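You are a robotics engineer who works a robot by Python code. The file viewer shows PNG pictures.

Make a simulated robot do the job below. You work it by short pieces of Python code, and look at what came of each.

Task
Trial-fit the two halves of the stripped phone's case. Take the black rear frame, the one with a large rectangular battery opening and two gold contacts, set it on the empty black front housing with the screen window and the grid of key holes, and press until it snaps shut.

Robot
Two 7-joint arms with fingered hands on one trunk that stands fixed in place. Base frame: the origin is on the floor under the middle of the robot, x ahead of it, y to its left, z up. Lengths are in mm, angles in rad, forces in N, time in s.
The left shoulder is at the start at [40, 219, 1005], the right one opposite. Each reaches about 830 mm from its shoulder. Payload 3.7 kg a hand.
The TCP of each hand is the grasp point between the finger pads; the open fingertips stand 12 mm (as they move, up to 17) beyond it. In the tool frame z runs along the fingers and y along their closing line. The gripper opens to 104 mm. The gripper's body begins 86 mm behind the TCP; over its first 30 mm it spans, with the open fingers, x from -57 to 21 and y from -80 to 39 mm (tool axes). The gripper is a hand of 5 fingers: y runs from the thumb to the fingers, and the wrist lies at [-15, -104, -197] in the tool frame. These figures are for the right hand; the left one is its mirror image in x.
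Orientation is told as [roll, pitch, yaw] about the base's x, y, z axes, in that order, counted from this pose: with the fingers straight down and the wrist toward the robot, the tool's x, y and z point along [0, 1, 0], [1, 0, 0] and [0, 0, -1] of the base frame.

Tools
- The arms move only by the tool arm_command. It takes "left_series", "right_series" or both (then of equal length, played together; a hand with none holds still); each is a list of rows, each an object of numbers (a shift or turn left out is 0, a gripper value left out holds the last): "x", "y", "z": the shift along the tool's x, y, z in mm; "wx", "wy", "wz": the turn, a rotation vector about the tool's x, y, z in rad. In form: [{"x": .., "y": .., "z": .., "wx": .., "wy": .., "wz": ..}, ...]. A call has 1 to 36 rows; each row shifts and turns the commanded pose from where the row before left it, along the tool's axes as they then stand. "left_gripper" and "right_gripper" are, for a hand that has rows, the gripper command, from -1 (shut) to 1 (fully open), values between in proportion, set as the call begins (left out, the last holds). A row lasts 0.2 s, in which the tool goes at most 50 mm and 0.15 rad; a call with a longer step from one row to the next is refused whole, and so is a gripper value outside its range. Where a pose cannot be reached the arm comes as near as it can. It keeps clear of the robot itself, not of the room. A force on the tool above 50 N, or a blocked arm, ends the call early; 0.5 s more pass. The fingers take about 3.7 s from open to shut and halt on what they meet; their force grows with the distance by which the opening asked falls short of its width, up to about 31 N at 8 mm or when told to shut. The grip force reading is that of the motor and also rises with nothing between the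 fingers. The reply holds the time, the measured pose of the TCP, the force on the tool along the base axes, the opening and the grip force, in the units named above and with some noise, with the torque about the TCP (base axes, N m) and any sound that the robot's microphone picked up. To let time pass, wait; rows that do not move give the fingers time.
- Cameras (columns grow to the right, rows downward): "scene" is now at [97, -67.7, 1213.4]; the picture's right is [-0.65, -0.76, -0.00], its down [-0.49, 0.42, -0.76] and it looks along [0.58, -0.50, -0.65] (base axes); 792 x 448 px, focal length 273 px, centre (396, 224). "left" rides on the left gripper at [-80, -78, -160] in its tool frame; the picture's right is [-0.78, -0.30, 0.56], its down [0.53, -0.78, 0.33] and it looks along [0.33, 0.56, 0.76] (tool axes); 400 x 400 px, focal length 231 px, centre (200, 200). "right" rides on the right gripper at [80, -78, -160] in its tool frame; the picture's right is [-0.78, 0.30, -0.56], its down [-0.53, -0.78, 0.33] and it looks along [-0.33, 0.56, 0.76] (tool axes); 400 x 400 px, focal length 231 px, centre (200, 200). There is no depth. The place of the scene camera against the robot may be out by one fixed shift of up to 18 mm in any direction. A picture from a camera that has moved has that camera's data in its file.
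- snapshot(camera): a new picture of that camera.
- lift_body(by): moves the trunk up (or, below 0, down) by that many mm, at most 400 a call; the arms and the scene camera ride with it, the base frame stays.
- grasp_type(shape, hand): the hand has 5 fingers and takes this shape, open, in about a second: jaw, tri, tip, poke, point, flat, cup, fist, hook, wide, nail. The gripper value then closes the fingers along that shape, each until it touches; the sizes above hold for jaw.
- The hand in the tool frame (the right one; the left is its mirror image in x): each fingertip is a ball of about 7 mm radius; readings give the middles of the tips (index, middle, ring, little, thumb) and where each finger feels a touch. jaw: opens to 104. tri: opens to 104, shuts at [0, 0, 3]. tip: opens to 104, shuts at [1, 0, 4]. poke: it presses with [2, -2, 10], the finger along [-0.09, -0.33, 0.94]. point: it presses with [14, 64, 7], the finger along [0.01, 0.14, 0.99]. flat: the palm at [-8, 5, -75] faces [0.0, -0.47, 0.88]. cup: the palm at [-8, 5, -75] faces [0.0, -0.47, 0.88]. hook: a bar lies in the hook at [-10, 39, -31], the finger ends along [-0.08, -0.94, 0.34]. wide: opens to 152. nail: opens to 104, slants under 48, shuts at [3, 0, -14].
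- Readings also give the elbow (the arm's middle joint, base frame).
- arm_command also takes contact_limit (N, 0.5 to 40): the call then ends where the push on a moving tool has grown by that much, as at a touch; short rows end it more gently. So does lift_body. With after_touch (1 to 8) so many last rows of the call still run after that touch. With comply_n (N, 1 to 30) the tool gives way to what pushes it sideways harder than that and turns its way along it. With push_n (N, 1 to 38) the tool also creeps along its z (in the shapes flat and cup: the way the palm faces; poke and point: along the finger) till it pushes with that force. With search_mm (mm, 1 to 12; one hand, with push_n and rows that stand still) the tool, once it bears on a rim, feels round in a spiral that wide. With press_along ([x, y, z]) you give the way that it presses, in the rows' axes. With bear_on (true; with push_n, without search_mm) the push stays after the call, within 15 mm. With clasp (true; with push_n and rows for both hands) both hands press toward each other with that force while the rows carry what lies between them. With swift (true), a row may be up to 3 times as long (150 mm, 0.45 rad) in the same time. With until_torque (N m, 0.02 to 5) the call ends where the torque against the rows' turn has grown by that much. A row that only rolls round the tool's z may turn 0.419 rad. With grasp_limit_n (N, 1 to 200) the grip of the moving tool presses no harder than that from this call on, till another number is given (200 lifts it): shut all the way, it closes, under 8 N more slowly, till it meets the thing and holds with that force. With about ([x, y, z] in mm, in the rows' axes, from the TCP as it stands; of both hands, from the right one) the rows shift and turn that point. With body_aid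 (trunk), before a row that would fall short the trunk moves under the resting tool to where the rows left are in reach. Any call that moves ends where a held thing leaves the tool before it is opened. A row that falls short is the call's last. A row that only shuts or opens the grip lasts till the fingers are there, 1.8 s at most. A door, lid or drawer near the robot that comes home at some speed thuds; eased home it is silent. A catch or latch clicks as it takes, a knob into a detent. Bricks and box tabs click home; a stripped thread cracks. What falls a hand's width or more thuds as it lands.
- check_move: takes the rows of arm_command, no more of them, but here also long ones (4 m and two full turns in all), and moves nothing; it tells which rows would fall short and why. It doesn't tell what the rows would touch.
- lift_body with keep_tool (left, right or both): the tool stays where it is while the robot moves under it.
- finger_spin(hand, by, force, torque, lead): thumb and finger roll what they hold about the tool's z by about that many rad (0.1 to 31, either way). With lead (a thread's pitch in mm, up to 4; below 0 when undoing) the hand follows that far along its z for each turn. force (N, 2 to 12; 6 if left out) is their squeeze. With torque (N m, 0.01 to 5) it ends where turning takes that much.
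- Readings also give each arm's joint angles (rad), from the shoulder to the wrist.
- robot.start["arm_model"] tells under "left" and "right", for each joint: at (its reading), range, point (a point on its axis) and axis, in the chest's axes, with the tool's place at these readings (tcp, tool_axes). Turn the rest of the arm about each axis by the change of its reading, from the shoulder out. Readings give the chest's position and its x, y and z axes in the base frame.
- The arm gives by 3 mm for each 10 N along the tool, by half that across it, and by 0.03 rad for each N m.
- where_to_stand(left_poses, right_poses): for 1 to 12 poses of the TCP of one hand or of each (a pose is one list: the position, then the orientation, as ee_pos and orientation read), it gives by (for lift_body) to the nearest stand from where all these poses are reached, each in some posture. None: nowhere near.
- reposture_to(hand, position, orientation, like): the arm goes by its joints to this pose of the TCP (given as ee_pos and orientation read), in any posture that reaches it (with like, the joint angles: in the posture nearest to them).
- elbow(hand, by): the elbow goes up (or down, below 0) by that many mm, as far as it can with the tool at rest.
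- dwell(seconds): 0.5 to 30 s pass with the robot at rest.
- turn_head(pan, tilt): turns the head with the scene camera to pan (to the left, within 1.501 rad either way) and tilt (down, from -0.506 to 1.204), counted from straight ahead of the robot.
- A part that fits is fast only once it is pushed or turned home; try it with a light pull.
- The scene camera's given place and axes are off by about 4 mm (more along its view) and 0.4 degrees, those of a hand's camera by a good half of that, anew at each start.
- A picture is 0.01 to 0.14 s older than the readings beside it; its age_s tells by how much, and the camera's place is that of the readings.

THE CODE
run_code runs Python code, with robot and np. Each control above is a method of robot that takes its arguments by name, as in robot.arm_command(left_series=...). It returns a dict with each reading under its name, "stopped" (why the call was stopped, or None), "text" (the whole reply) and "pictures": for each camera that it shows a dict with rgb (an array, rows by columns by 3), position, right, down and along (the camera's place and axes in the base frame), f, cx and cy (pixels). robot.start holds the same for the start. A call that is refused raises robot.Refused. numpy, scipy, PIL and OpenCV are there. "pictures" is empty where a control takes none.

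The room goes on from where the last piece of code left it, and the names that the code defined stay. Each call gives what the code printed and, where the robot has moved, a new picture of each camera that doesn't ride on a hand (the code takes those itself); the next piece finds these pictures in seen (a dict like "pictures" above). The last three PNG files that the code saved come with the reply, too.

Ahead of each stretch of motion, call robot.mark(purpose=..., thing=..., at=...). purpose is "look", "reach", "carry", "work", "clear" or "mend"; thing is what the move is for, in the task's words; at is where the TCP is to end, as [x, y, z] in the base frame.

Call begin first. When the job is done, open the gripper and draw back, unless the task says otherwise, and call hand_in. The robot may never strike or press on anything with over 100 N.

Request:
begin()

```text
The code runs in /workdir/runs/start0.
t: 0.0
left_ee_pos: [564.5, -43.3, 946.8]
left_orientation: [0.002, 0.003, -0.001]
left_wrist_force: [-0.2, -0.5, -0.3]
left_ft_torque: [0.02, -0.02, -0.03]
left_opening: 103.6
left_grip_force: 0.0
left_shape: jaw
left_fingertips: [[-6.3, 58.0, 3.4], [11.2, 59.7, 3.8], [27.8, 60.5, 0.2], [43.2, 56.2, -18.3], [0.4, -59.1, 2.3]]
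left_joint angles: [1.778, 0.115, -1.4, 1.33, -2.021, 1.573, -1.965]
left_elbow: [349.4, 234.4, 1072.3]
right_ee_pos: [398.9, -436.6, 942.2]
right_orientation: [0.0, 0.002, -0.001]
right_wrist_force: [-0.1, 0.2, -0.3]
right_ft_torque: [0.03, -0.01, -0.01]
right_opening: 103.7
right_grip_force: 0.0
right_shape: jaw
right_fingertips: [[6.0, 58.4, 3.1], [-10.9, 59.1, 4.9], [-28.0, 58.4, -0.4], [-42.8, 56.7, -19.1], [0.0, -59.1, 2.8]]
right_joint angles: [0.183, 1.443, 0.4, 1.99, 1.44, -1.557, 0.365]
right_elbow: [66.8, -534.5, 979.0]
trunk travel left (down, up): [-242.0, 229.0]
chest position: [1.1, -3.0, 1005.0]
chest axes: [[1.0, -0.0002, -0.0012], [0.0002, 1.0, 0.0022], [0.0012, -0.0022, 1.0]]
head pan, tilt: [-0.71, 0.7]
at 0 s; pictures: scene
```

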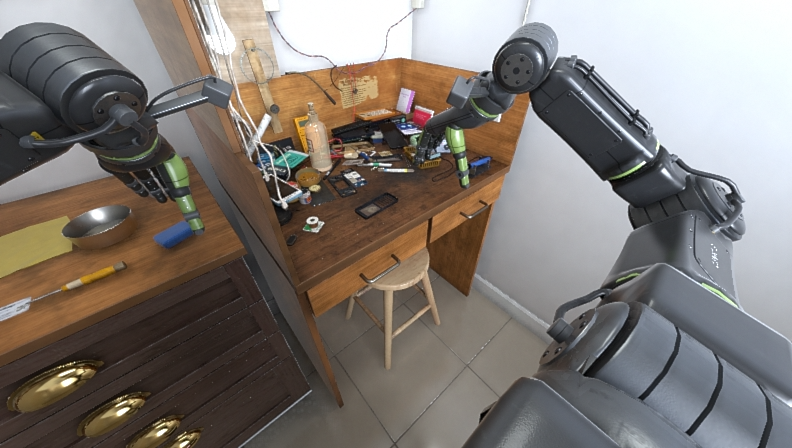

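```python
from PIL import Image
import json
print(robot.start.keys())
p=robot.start['pictures']['scene']
print({k:v for k,v in p.items() if k!='rgb'})
def crop(p,box,s,name):
    im=Image.fromarray(np.asarray(p['rgb']).astype(np.uint8)).crop(box)
    im=im.resize((im.width*s,im.height*s),Image.LANCZOS); im.save(name)
crop(p,(270,120,470,260),6,'a.png')
r=robot.snapshot(camera='right'); pr=r['pictures']['right']; print({k:v for k,v in pr.items() if k!='rgb'})
crop(pr,(0,0,400,400),2,'b.png')
r=robot.snapshot(camera='left'); pl=r['pictures']['left']
crop(pl,(0,0,400,400),2,'c.png')
print(robot.start['arm_model'])
```

```text
dict_keys(['stopped', 'text', 't', 'left_ee_pos', 'left_orientation', 'left_wrist_force', 'left_ft_torque', 'left_opening', 'left_grip_force', 'left_shape', 'left_fingertips', 'left_joint angles', 'left_elbow', 'right_ee_pos', 'right_orientation', 'right_wrist_force', 'right_ft_torque', 'right_opening', 'right_grip_force', 'right_shape', 'right_fingertips', 'right_joint angles', 'right_elbow', 'trunk travel left (down, up)', 'chest position', 'chest axes', 'head pan, tilt', 'pictures', 'arm_model'])
{'position': array([  97. ,  -67.7, 1213.4]), 'right': array([-0.6522, -0.758 , -0.0009]), 'down': array([-0.4889,  0.4216, -0.7637]), 'along': array([ 0.5793, -0.4977, -0.6456]), 'f': 273.4, 'cx': 396.0, 'cy': 224.0, 'age_s': 0.09}
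{'position': array([ 319.3, -354.7, 1101. ]), 'right': array([ 0.2972, -0.7765,  0.5556]), 'down': array([-0.7779, -0.5344, -0.3307]), 'along': array([ 0.5537, -0.334 , -0.7629]), 'f': 230.7, 'cx': 200.0, 'cy': 200.0, 'age_s': 0.086}
{'left': {'at': [1.77762, 0.11589, -1.39923, 1.32924, -2.02074, 1.57167, -1.96594], 'range': [[-1.15192, 2.96706], [-0.40143, 2.56563], [-2.56563, 2.56563], [0.03491, 2.51327], [-2.86234, 2.86234], [-2.00713, 2.00713], [-3.00197, 3.00197]], 'point': [[38.8, 152.9, 0.3], [38.8, 221.4, 0.1], [131.3, 232.4, 19.6], [348.7, 238.6, 69.0], [395.9, 159.1, 94.2], [456.9, -24.5, 141.2], [490.0, -24.6, 97.3]], 'axis': [[0.0, -1.0, 0.0022], [-0.2065, 0.0022, 0.9784], [-0.9719, -0.116, -0.2049], [0.2228, -0.1717, -0.9596], [-0.3064, 0.9222, -0.2361], [0.7365, 0.3868, 0.555], [-0.6028, 0.003, 0.7979]], 'slides': [False, False, False, False, False, False, False], 'tcp': [561.6, -40.2, -55.9], 'tool_axes': [[0.0002, 1.0, -0.0036], [1.0, -0.0002, 0.0012], [0.0012, -0.0036, -1.0]]}, 'right': {'at': [0.18256, 1.44426, 0.40038, 1.98933, 1.43902, -1.55718, 0.36547], 'range': [[-1.15192, 2.96706], [-0.40143, 2.56563], [-2.56563, 2.56563], [0.03491, 2.51327], [-2.86234, 2.86234], [-2.00713, 2.00713], [-3.00197, 3.00197]], 'point': [[38.8, -148.4, 1.0], [38.8, -216.9, 1.1], [41.0, -311.3, -10.5], [62.9, -532.6, -26.6], [140.7, -517.4, 27.2], [290.7, -445.9, 136.9], [323.8, -446.1, 93.0]], 'axis': [[0.0, -1.0, 0.0022], [-0.9832, -0.0004, -0.1827], [0.0231, -0.9923, -0.1219], [-0.5501, -0.1144, 0.8272], [0.7534, 0.3594, 0.5507], [0.285, -0.9331, 0.2192], [0.6028, -0.0033, -0.7979]], 'slides': [False, False, False, False, False, False, False], 'tcp': [395.3, -431.7, -60.3], 'tool_axes': [[0.0002, 1.0, -0.004], [1.0, -0.0002, 0.0012], [0.0012, -0.004, -1.0]]}}
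at 0 s; pictures: a.png, b.png, c.png
```

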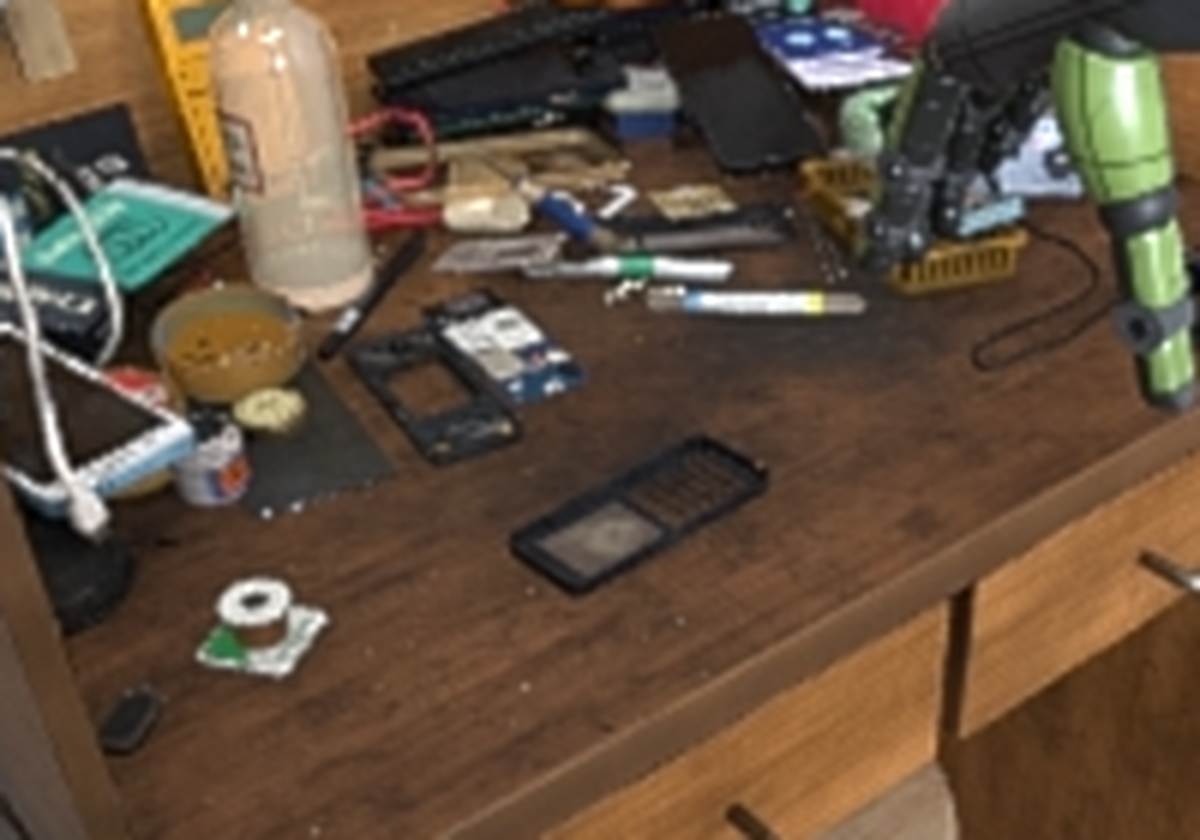

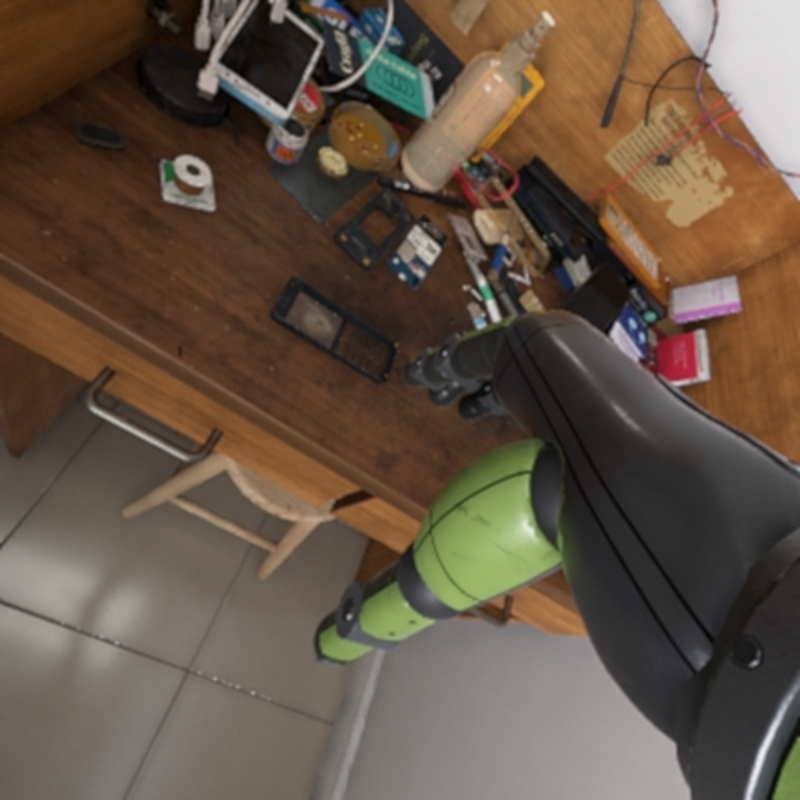

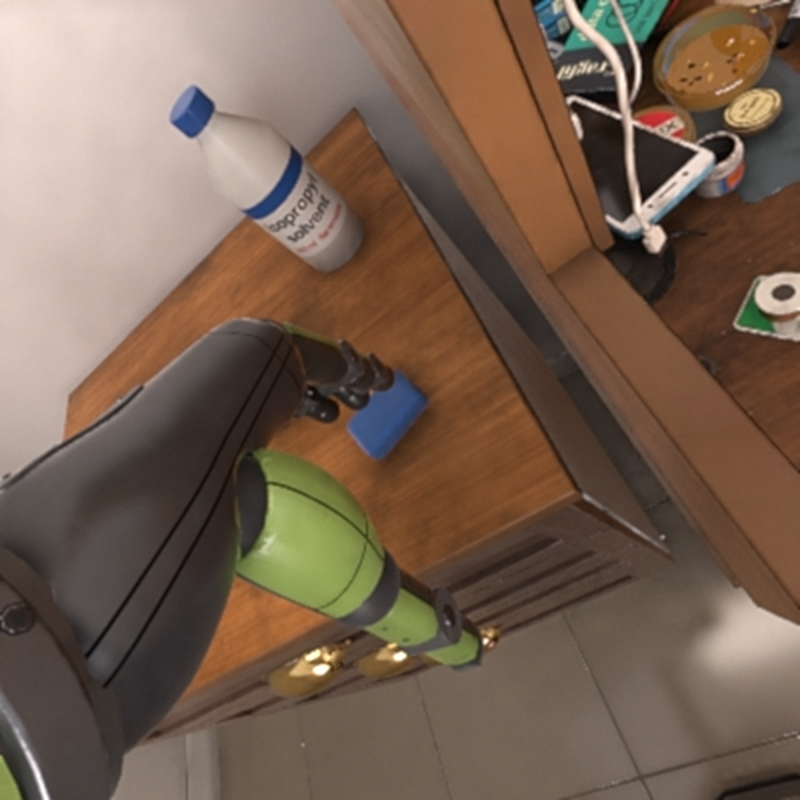

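```python
def stack(cam,n=6):
    ims=[];P=None
    for i in range(n):
        P=robot.snapshot(camera=cam)['pictures'][cam]; ims.append(np.asarray(P['rgb']).astype(float))
    P=dict(P); P['rgb']=np.mean(ims,0); return P
def crop(p,box,s,name,gamma=1.0,grid=0):
    a=np.clip(np.asarray(p['rgb']).astype(float),0,255)
    a=255*(a/255)**gamma
    im=Image.fromarray(a.astype(np.uint8)).crop(box)
    im=im.resize((im.width*s,im.height*s),Image.BICUBIC); im.save(name); return im
S0=stack('scene'); R0=stack('right')
crop(S0,(320,160,410,230),12,'a.png',0.65)
crop(R0,(125,85,235,200),9,'b.png',0.65)
```

```text
at 0 s; pictures: a.png, b.png
```

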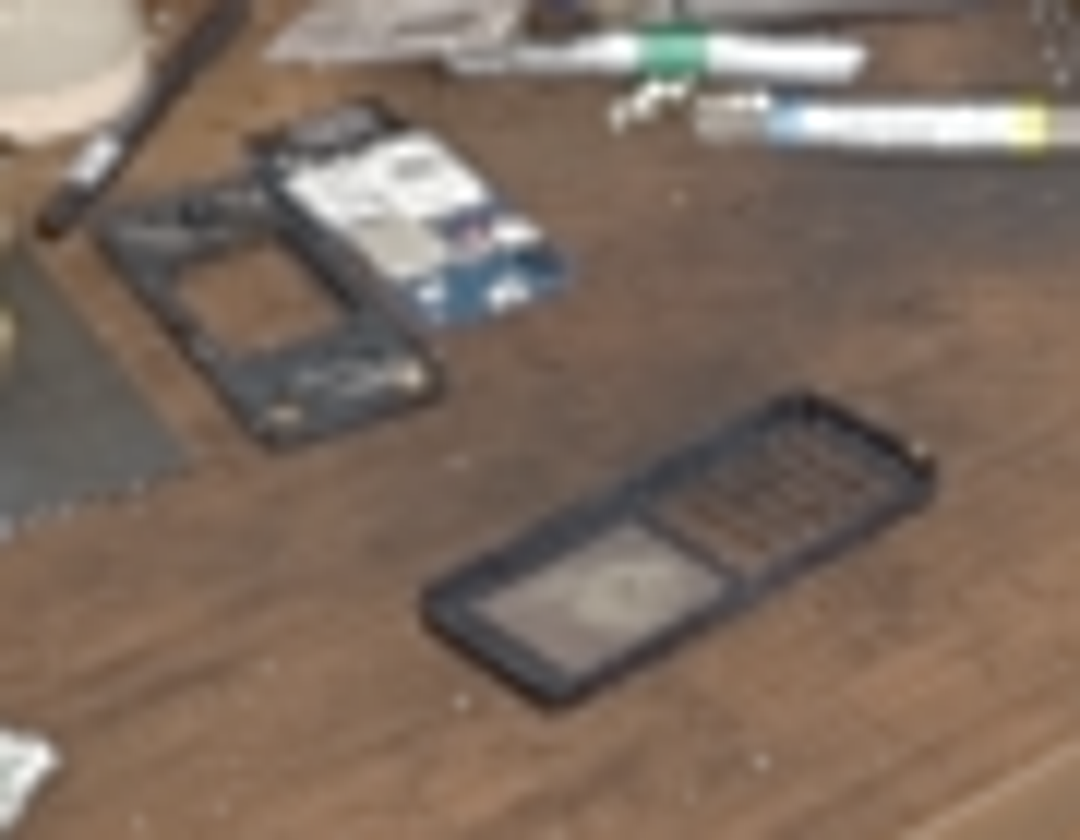

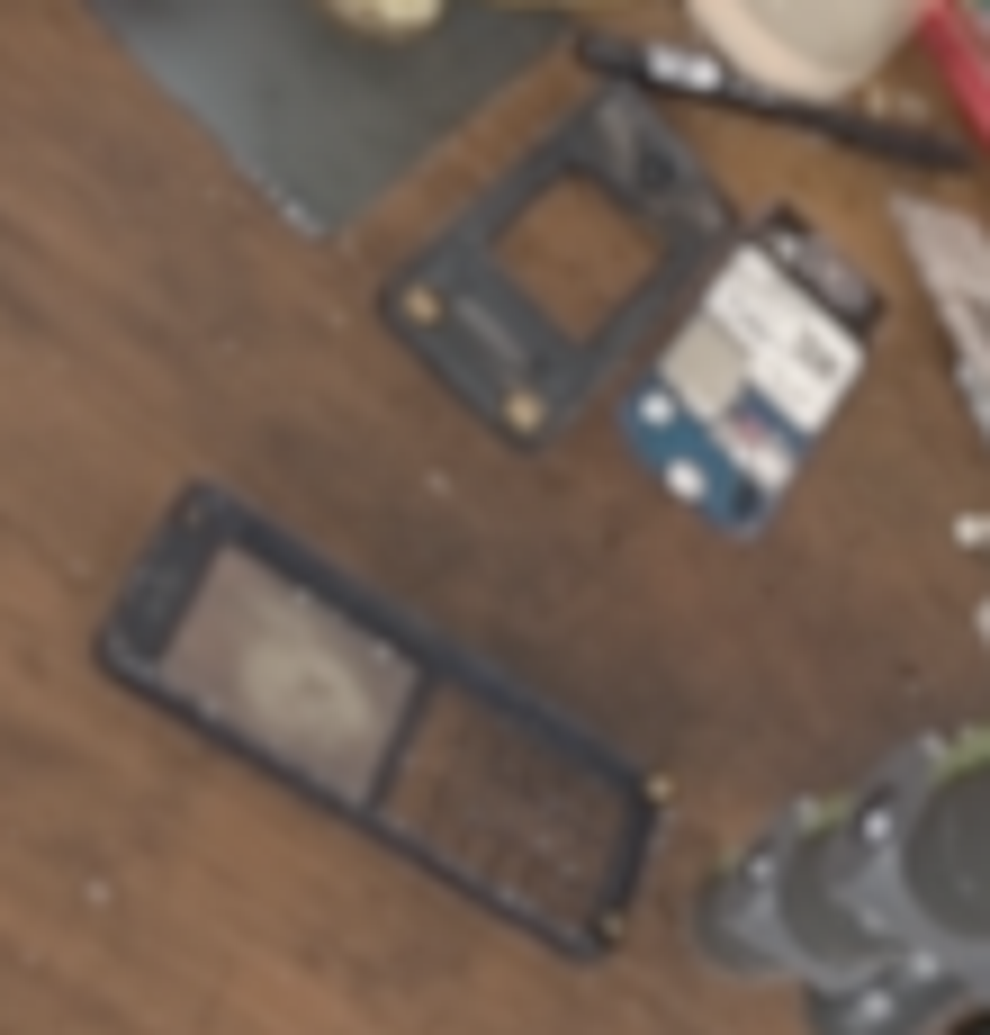

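```python
def ray(P,u,v):
    d=np.array(P['along'])+ (u-P['cx'])/P['f']*np.array(P['right'])+(v-P['cy'])/P['f']*np.array(P['down'])
    return np.array(P['position'],float), d/np.linalg.norm(d)
def tri(obs):
    A=np.zeros((3,3));b=np.zeros(3);rs=[]
    for P,u,v in obs:
        o,d=ray(P,u,v);M=np.eye(3)-np.outer(d,d);A+=M;b+=M@o;rs.append((o,M))
    x=np.linalg.solve(A,b); return x,[np.linalg.norm(M@(x-o)) for o,M in rs]
def onz(P,u,v,z):
    o,d=ray(P,u,v); return o+d*(z-o[2])/d[2]
def proj(P,X):
    d=np.asarray(X,float)-np.array(P['position']); z=d@np.array(P['along'])
    return np.stack([P['cx']+P['f']*(d@np.array(P['right']))/z, P['cy']+P['f']*(d@np.array(P['down']))/z],-1)
s=lambda x,y:(S0,320+x/12,160+y/12)
r_=lambda x,y:(R0,125+x/9,85+y/9)
pairs={'gold1':((282,413),(421,305)),'gold2':((408,376),(523,411)),'speck':((459,461),(437,483)),'speck2':((461,701),(97,890)),
'hgold':((920,452),(658,789)),'smudge':((628,585),(312,685)),'pen':((93,160),(685,68)),'win1':((472,605),(232,545)),'win2':((636,522),(418,672)),'win3':((727,583),(360,803)),'win4':((568,672),(158,668)),'matc':((195,465),(325,238))}
for k,(a,b) in pairs.items():
    x,e=tri([s(*a),r_(*b)]); print(k,x.round(1),np.round(e,1))
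```

```text
gold1 [ 684.5 -377.6  774. ] [2.3 2.3]
gold2 [ 676.6 -408.2  775.4] [2.3 2.3]
speck [ 645.2 -400.3  771.6] [1.5 1.5]
speck2 [ 544.8 -366.   766. ] [31.9 31.9]
hgold [ 573.1 -466.8  794.5] [13.3 13.3]
smudge [ 576.2 -398.   776.2] [1.2 1.2]
pen [ 815.9 -402.4  775.7] [2.4 2.4]
win1 [ 598.5 -371.6  770.5] [1.6 1.6]
win2 [ 596.7 -415.5  773.8] [1.1 1.1]
win3 [ 562.7 -416.9  774.1] [2.8 2.8]
win4 [ 561.8 -371.9  773.2] [2.1 2.1]
matc [ 685.6 -353.4  770.1] [1.7 1.7]
at 0 s; pictures: none, as the robot has not moved
```

```python
import cv2
from PIL import ImageDraw
def ortho(P,x0,x1,y0,y1,z,sc,name=None,gamma=0.65,step=20):
    # up = +x, left = +y
    xs=x1-(np.arange(int((x1-x0)*sc))+.5)/sc; ys=y1-(np.arange(int((y1-y0)*sc))+.5)/sc
    X,Y=np.meshgrid(xs,ys,indexing='ij'); uv=proj(P,np.stack([X,Y,np.full_like(X,z)],-1))
    a=cv2.remap(np.asarray(P['rgb']).astype(np.float32),(uv[...,0]-.5).astype(np.float32),(uv[...,1]-.5).astype(np.float32),cv2.INTER_CUBIC)
    a=255*(np.clip(a,0,255)/255)**gamma
    im=Image.fromarray(a.astype(np.uint8)); d=ImageDraw.Draw(im)
    if step:
        for x in range(int(np.ceil(x0/step)*step),int(x1)+1,step):
            d.text((2,(x1-x)*sc-5),str(x),fill=(255,255,0))
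            for y in range(int(np.ceil(y0/step)*step),int(y1)+1,step):
                cx,cy=(y1-y)*sc,(x1-x)*sc; d.line([cx-3,cy,cx+3,cy],fill=(0,255,255)); d.line([cx,cy-3,cx,cy+3],fill=(0,255,255))
        for y in range(int(np.ceil(y0/step)*step),int(y1)+1,step): d.text(((y1-y)*sc-10,2),str(y),fill=(255,255,0))
    if name: im.save(name)
    return im
ortho(S0,500,860,-540,-300,774,3,'a.png'); ortho(R0,500,860,-540,-300,774,3,'b.png'); ortho(S0,380,1100,-950,-100,770,1.2,'c.png',step=50)
```

```text
at 0 s; pictures: a.png, b.png, c.png
```

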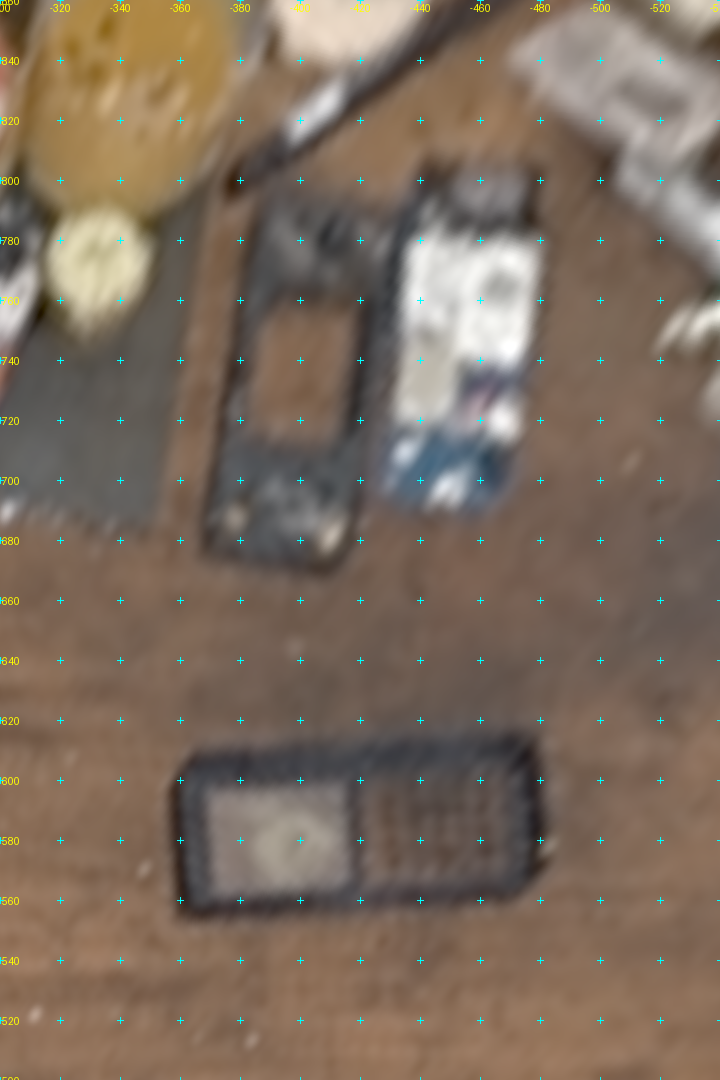

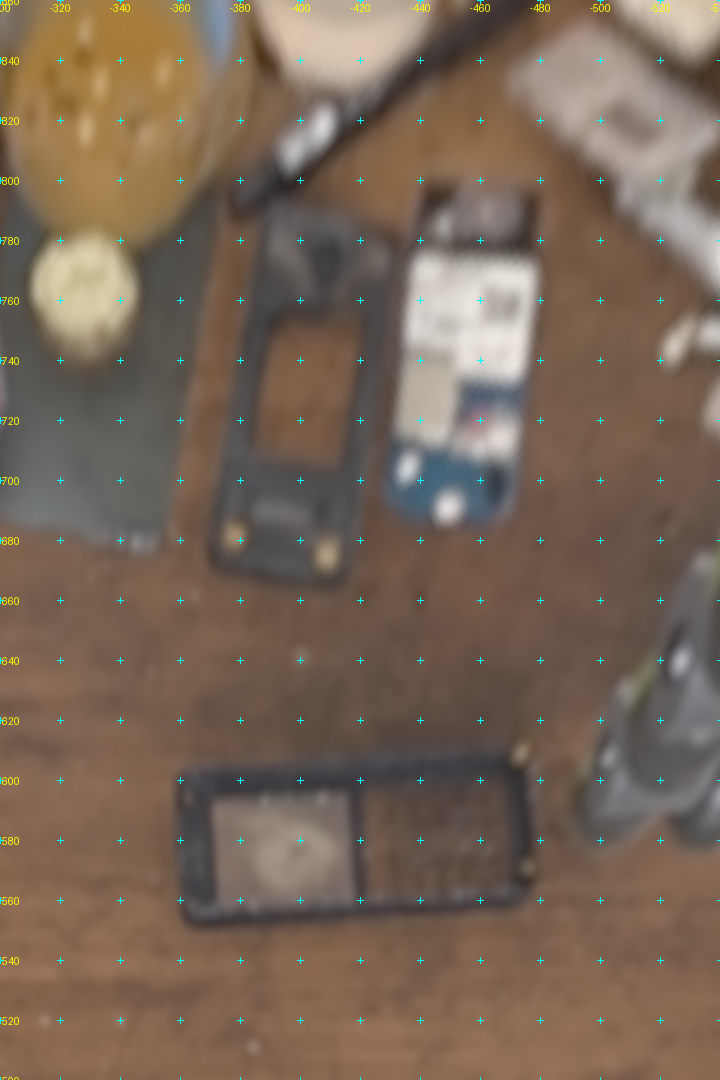

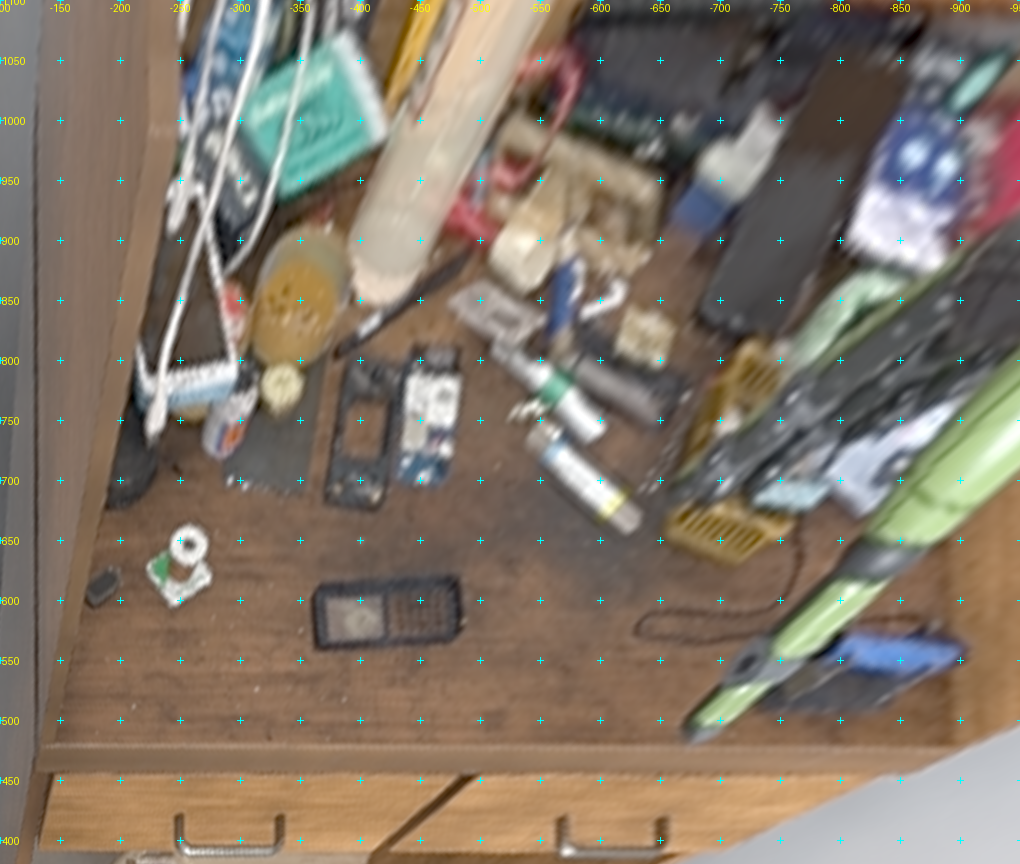

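```python
from scipy.spatial.transform import Rotation as Rot, Slerp
Rref=np.array([[0,1,0],[1,0,0],[0,0,-1.]]).T
def Rof(o): return Rot.from_euler('xyz',o).as_matrix()@Rref
def rows_through(p0,R0_,poses):
    rows=[];p=np.array(p0,float);R=R0_
    for q,Q in poses:
        d=R.T@(np.array(q)-p); w=Rot.from_matrix(R.T@Q).as_rotvec()
        rows.append(dict(x=float(d[0]),y=float(d[1]),z=float(d[2]),wx=float(w[0]),wy=float(w[1]),wz=float(w[2]))); p=np.array(q,float);R=Q
    return rows
def line(p0,o0,p1,o1,n,ease=True):
    sl=Slerp([0,1],Rot.from_matrix([Rof(o0),Rof(o1)])); out=[]
    for i in range(1,n+1):
        t=i/n
        if ease: t=0.5*t+0.5*(3*t*t-2*t**3)
        out.append((np.array(p0)*(1-t)+np.array(p1)*t, sl(min(t,1)).as_matrix()))
    return out
def show(r,keys=('t','stopped','right_ee_pos','right_orientation','right_wrist_force','right_ft_torque','right_opening','right_grip_force','right_fingertips','right_joint angles','right_elbow')):
    print('\n'.join(l for l in r['text'].split('\n') if not l.startswith('left_') and not l.startswith('chest axes')))
st=robot.start
print(robot.where_to_stand(right_poses=[[687,-395,778,0,0,-0.157],[583,-458,790,0,0,1.62]])['text'])
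p0,o0=st['right_ee_pos'],st['right_orientation']
poses=[([520,-420,860],Rof([0,0,-0.05])),([687,-395,830],Rof([0,0,-0.157])),([687,-395,778],Rof([0,0,-0.157])),([687,-395,830],Rof([0,0,-0.157])),([635,-430,830],Rof([0,0,0.7])),([583,-458,830],Rof([0,0,1.62])),([583,-458,785],Rof([0,0,1.62]))]
print(robot.check_move(right_series=rows_through(p0,Rof(o0),poses))['text'])
poses2=poses[:4]+[([635,-390,830],Rof([0,0,-0.8])),([580,-380,830],Rof([0,0,-1.52])),([580,-380,785],Rof([0,0,-1.52]))]
print(robot.check_move(right_series=rows_through(p0,Rof(o0),poses2))['text'])
```

```text
by: None
right hand would fall short: row 6, 7 (row 6: the arm is stretched; short by 44.0 mm and 0.681 rad; no clear posture reaches the last pose from here; it does with the tool turned by [-0.349, -0.384, 0.0] rad about the base axes; with body_aid the robot looks for a place from which the rows are in reach)
right fingertips at the last pose, as now bent (base frame): [[572.0, -399.0, 783.0], [589.0, -397.0, 782.0], [606.0, -396.0, 786.0], [621.0, -397.0, 805.0], [584.0, -515.0, 784.0]]
every row is in reach
right fingertips at the last pose, as now bent (base frame): [[587.0, -436.0, 783.0], [570.0, -438.0, 782.0], [553.0, -439.0, 786.0], [538.0, -437.0, 805.0], [575.0, -319.0, 784.0]]
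at 0 s; pictures: scene
```

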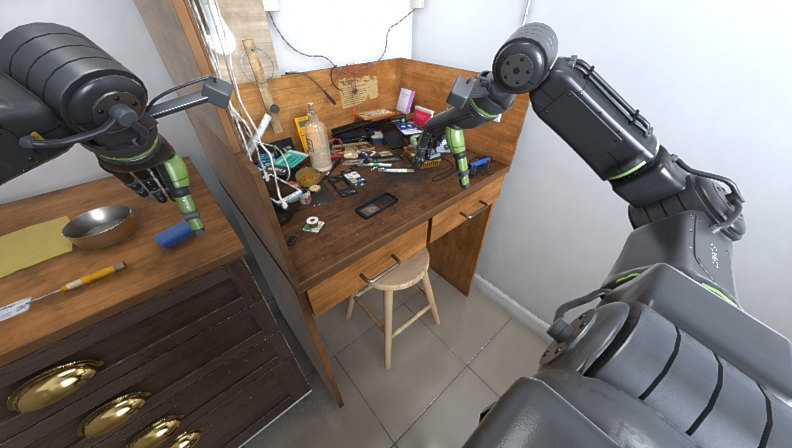

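```python
for roll,pitch in [(-0.25,0),(-0.35,0),(-0.45,0),(-0.55,0),(-0.65,0),(-0.35,0.15),(-0.45,0.15),(-0.35,-0.15),(-0.45,-0.15)]:
    poses=[([520,-420,860],Rof([0,0,-0.05])),([687,-395,830],Rof([roll,pitch,-0.157])),([687,-395,778],Rof([roll,pitch,-0.157])),([687,-395,815],Rof([roll,pitch,-0.157])),([625,-420,815],Rof([roll,pitch,0.5])),([590,-445,815],Rof([roll,pitch,1.1])),([583,-458,815],Rof([roll,pitch,1.62])),([583,-458,783],Rof([roll,pitch,1.62]))]
    print(roll,pitch,robot.check_move(right_series=rows_through(p0,Rof(o0),poses))['text'].split('\n')[0])
    print('   ',robot.where_to_stand(right_poses=[[687,-395,778,roll,pitch,-0.157],[583,-458,785,roll,pitch,1.62]])['text'])
```

```text
-0.25 0 right hand would fall short: row 8 (row 8: the arm is stretched; short by 22.0 mm and 0.035 rad; no clear posture reaches the last pose from here; it does with the tool turned by [-0.175, -0.192, -0.052] rad about the base axes; with body_aid the robot looks for a place from which the rows are in reach)
    by: None
-0.35 0 every row is in reach
    by: None
-0.45 0 every row is in reach
    by: None
-0.55 0 every row is in reach
    by: 0.0
-0.65 0 every row is in reach
    by: 0.0
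-0.35 0.15 every row is in reach
    by: None
-0.45 0.15 every row is in reach
    by: None
-0.35 -0.15 right hand would fall short: row 8 (row 8: the arm is stretched; short by 27.0 mm and 0.035 rad; no clear posture reaches the last pose from here; it does with the tool turned by [-0.157, -0.175, -0.087] rad about the base axes; with body_aid the robot looks for a place from which the rows are in reach)
    by: None
-0.45 -0.15 every row is in reach
    by: None
at 0 s; pictures: scene
```

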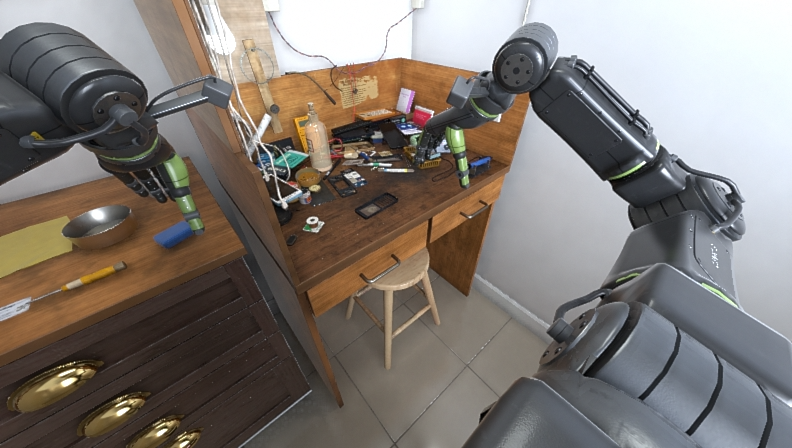

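```python
last=robot.start
def cur(): return np.array(last['right_ee_pos'],float), np.array(last['right_orientation'],float)
def go(p1,o1,n,ease=True,start=None,**kw):
    global last
    p,o=cur() if start is None else start
    rows=rows_through(p,Rof(o),line(p,o,p1,o1,n,ease))
    last=robot.arm_command(right_series=rows,**kw); show(last); return last
robot.mark(purpose='reach',thing='black rear frame',at=[530,-420,850])
go([530,-420,850],[0,0,-0.07],6)
R1=stack('right'); S1=stack('scene')
crop(R1,(0,0,400,400),3,'a.png',0.65)
ortho(R1,520,820,-520,-320,774,4,'b.png')
```

```text
t: 2.4
right_ee_pos: [528.1, -417.6, 851.0]
right_orientation: [0.003, 0.0, -0.071]
right_wrist_force: [-0.3, -0.7, 0.2]
right_ft_torque: [0.0, 0.01, -0.05]
right_opening: 103.8
right_grip_force: 0.0
right_shape: jaw
right_fingertips: [[6.0, 58.4, 3.1], [-10.9, 59.1, 4.9], [-28.0, 58.4, -0.4], [-42.8, 56.7, -19.1], [0.0, -59.1, 2.8]]
right_joint angles: [-0.592, 2.086, 0.377, 1.693, 1.62, -0.684, 0.586]
right_elbow: [146.7, -490.3, 1128.3]
right joints allow a turn about the tool's z of: [2.094, -1.571]
trunk travel left (down, up): [-242.0, 229.0]
chest position: [1.6, -2.9, 1005.0]
head pan, tilt: [-0.71, 0.7]
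at 2 s; pictures: scene, a.png, b.png
```

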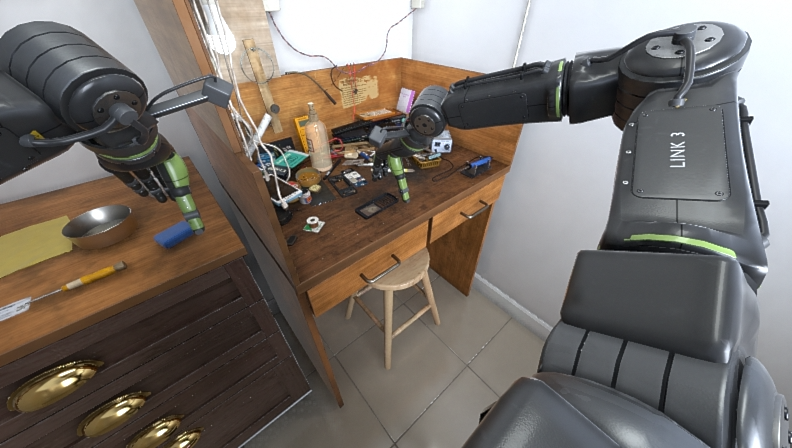

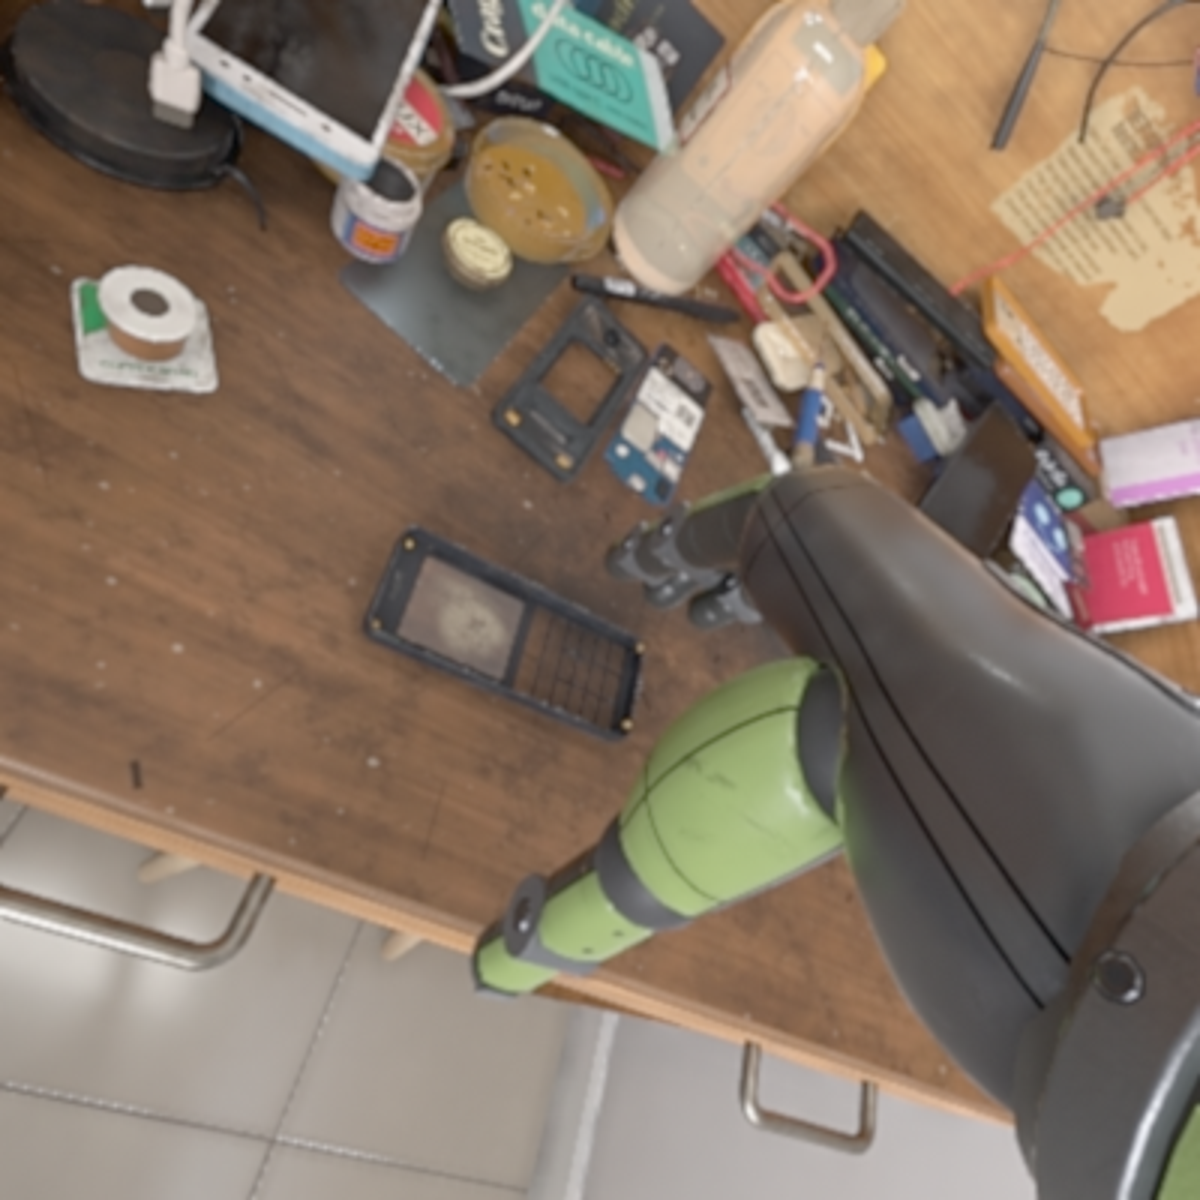

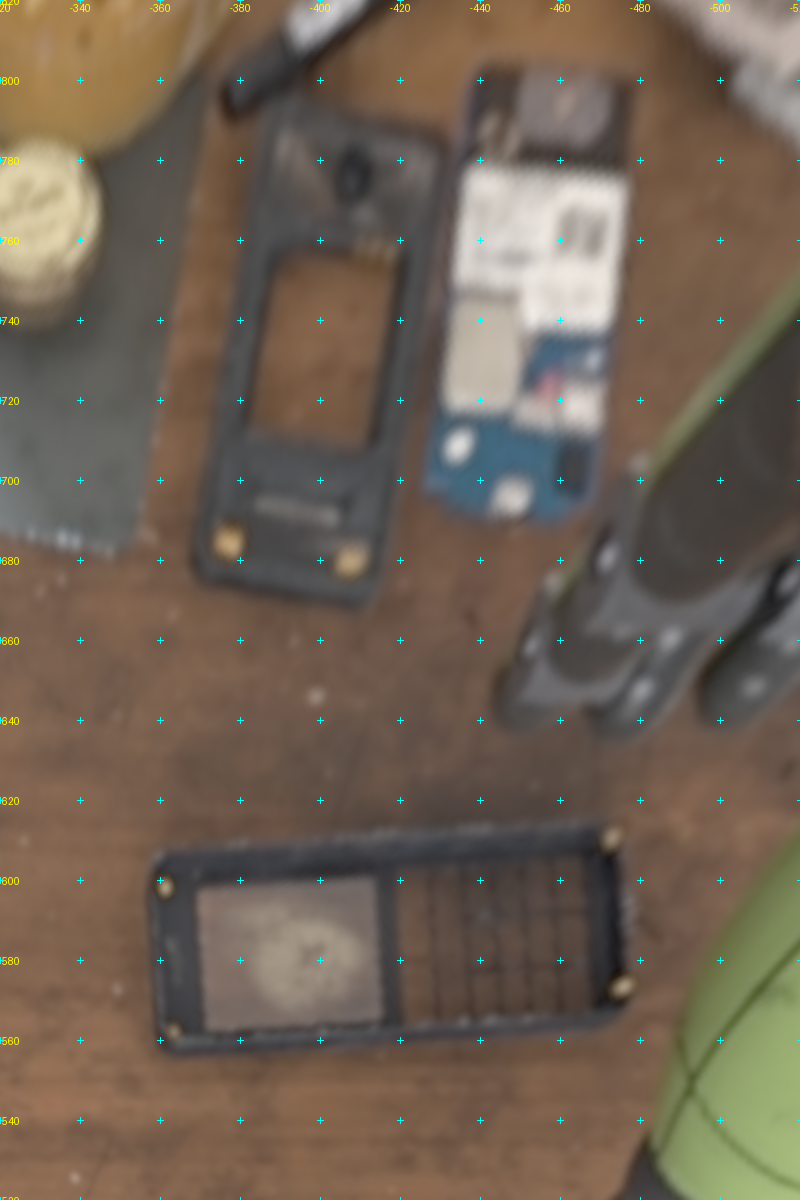

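```python
R1=stack('right',16)
def sharp(P,sig=1.0,amt=1.2):
    Q=dict(P); a=np.asarray(P['rgb']).astype(np.float32); Q['rgb']=a+amt*(a-cv2.GaussianBlur(a,(0,0),sig)); return Q
crop(sharp(R1),(115,165,225,255),10,'a.png',0.55)
crop(sharp(R1),(155,85,245,175),12,'b.png',0.55)
crop(sharp(R0),(125,85,235,200),9,'c.png',0.55)
print({k:v for k,v in R1.items() if k!='rgb'})
```

```text
{'position': array([ 456.1, -331.3, 1010.9]), 'right': array([ 0.2397, -0.7966,  0.555 ]), 'down': array([-0.8119, -0.4778, -0.3352]), 'along': array([ 0.5323, -0.3703, -0.7613]), 'f': 230.7, 'cx': 200.0, 'cy': 200.0, 'age_s': 0.078}
at 2 s; pictures: a.png, b.png, c.png
```

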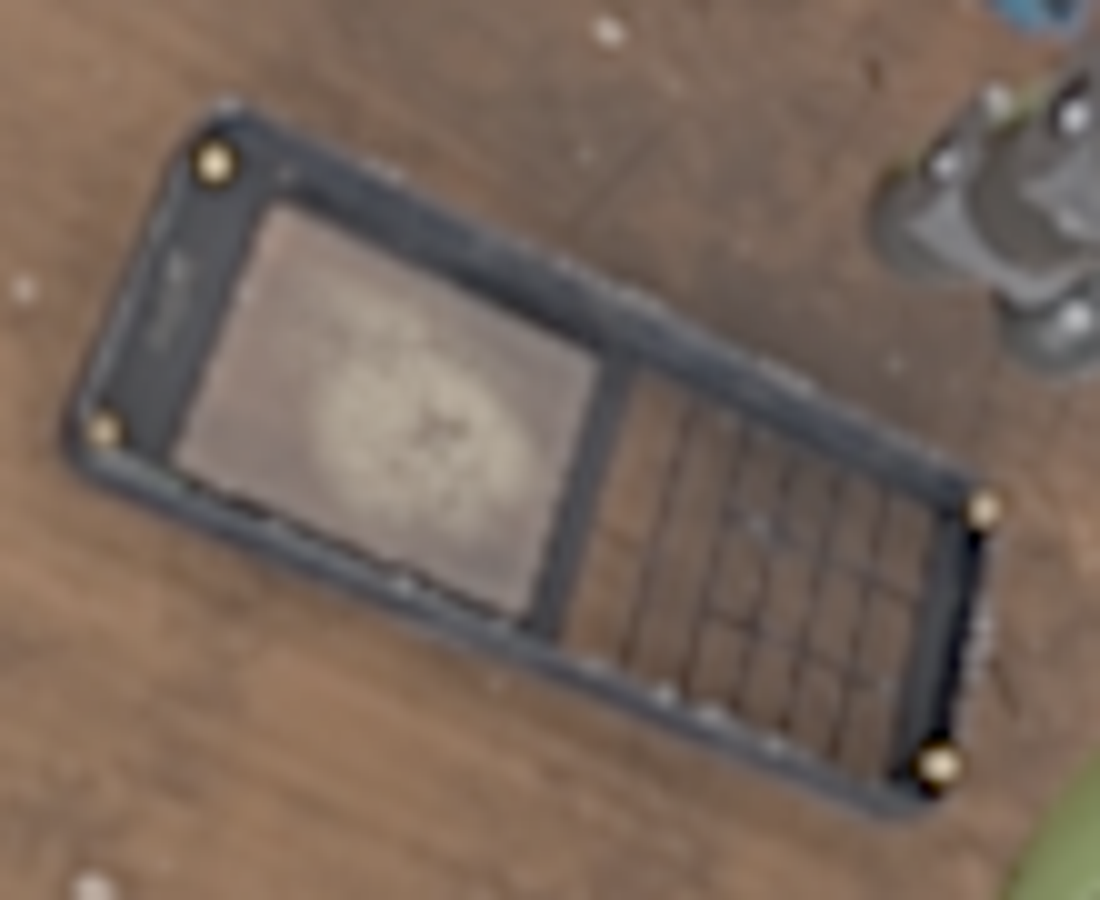

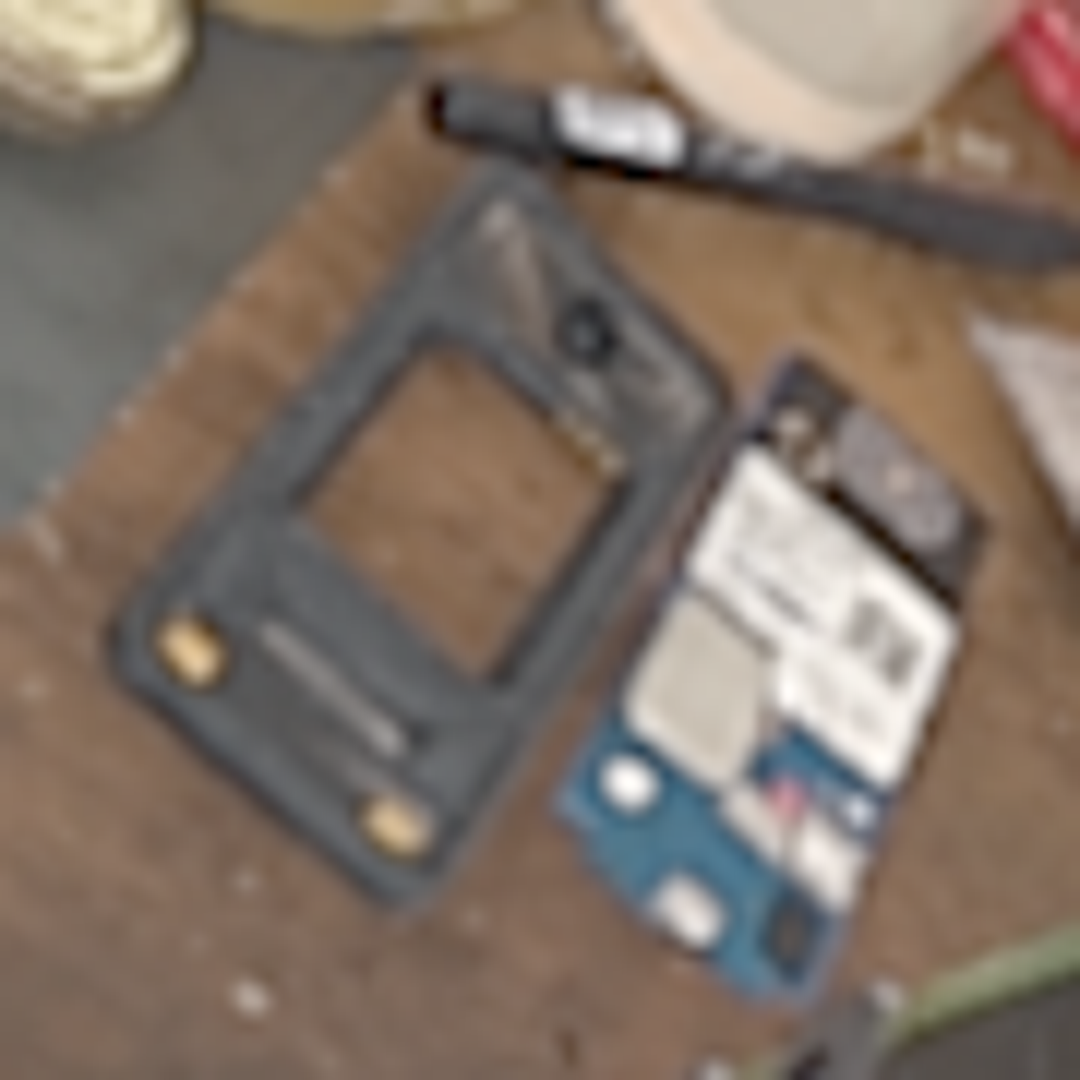

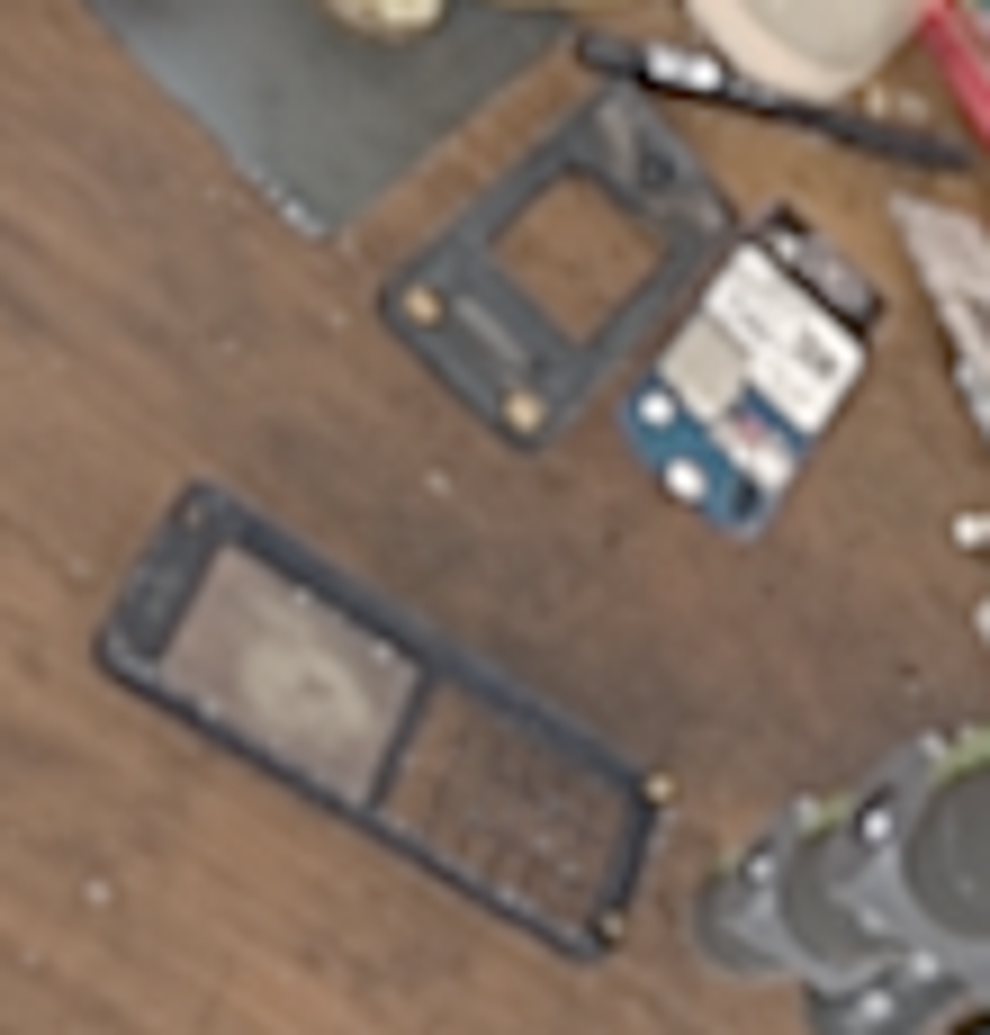

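```python
h1=lambda x,y:(R1,115+x/10,165+y/10)
f1=lambda x,y:(R1,155+x/12,85+y/12)
obs={'gold1':[s(282,413),r_(421,305),f1(192,652)],'gold2':[s(408,376),r_(523,411),f1(395,824)],'speck':[s(459,461),r_(437,483),h1(608,32)],
'speckB':[r_(97,890),h1(93,888)],'speckA':[s(461,701),r_(78,565),h1(24,290)],
'b_far_r':[r_(658,789),h1(984,508)],'b_near_r':[s(920,452),r_(612,925),h1(939,765)],'b_far_l':[r_(194,514),h1(214,161)],
'smudge':[s(628,585),r_(314,685),h1(440,428)]}
for k,o in obs.items():
    x,e=tri(o); print(k,x.round(1),np.round(e,1), tri(o[-2:])[0].round(1))
for z in (772,776,780,784):
    B=np.array([onz(*h1(*q),z) for q in [(214,161),(984,508),(939,765),(104,431)]]); print(z,B[:,:2].round(1).tolist(),B.mean(0).round(1))
```

```text
gold1 [ 684.3 -377.5  774.2] [2.4 2.3 0.2] [ 695.5 -379.4  761.7]
gold2 [ 677.7 -408.   775. ] [1.8 2.8 1.3] [ 694.7 -412.3  757. ]
speck [ 647.  -400.5  770.6] [1.  2.1 1.3] [ 658.8 -403.3  756.7]
speckB [ 521.9 -386.   756.3] [0.3 0.3] [ 521.9 -386.   756.3]
speckA [ 573.5 -350.2  769.9] [1.1 2.1 1.1] [ 581.  -350.6  756.7]
b_far_r [ 614.1 -476.   768. ] [0.5 0.5] [ 614.1 -476.   768. ]
b_near_r [ 568.5 -473.6  780.3] [2.2 2.1 2.5] [ 575.4 -478.2  768.6]
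b_far_l [ 608.6 -363.2  757. ] [0. 0.] [ 608.6 -363.2  757. ]
smudge [ 580.5 -399.1  772.9] [1.2 2.1 2. ] [ 589.5 -401.6  758.6]
772 [[599.6, -361.3], [612.0, -474.0], [574.2, -476.7], [563.0, -363.8]] [ 587.2 -419.   772. ]
776 [[597.2, -360.8], [609.3, -471.6], [572.2, -474.3], [561.2, -363.2]] [ 585.  -417.5  776. ]
780 [[594.8, -360.3], [606.7, -469.3], [570.2, -471.8], [559.4, -362.7]] [ 582.8 -416.   780. ]
784 [[592.4, -359.8], [604.1, -466.9], [568.2, -469.4], [557.6, -362.1]] [ 580.6 -414.6  784. ]
at 2 s; pictures: none, as the robot has not moved
```

```python
L0=stack('left',8); print({k:v for k,v in L0.items() if k!='rgb'})
crop(sharp(L0),(290,0,400,190),6,'a.png',0.65)
crop(sharp(R1),(0,20,200,140),6,'b.png',0.65)
ims=[ortho(P,580,860,-380,-180,757,2.5) for P in (L0,R0,R1)]
W=Image.new('RGB',(1500,700)); [W.paste(im,(500*i,0)) for i,im in enumerate(ims)]; W.save('c.png')
```

```text
{'position': array([ 485.5, -126.1, 1104.8]), 'right': array([-0.2996, -0.7734, -0.5586]), 'down': array([-0.7763,  0.538 , -0.3284]), 'along': array([ 0.5546,  0.3353, -0.7616]), 'f': 230.7, 'cx': 200.0, 'cy': 200.0, 'age_s': 0.084}
at 2 s; pictures: a.png, b.png, c.png
```

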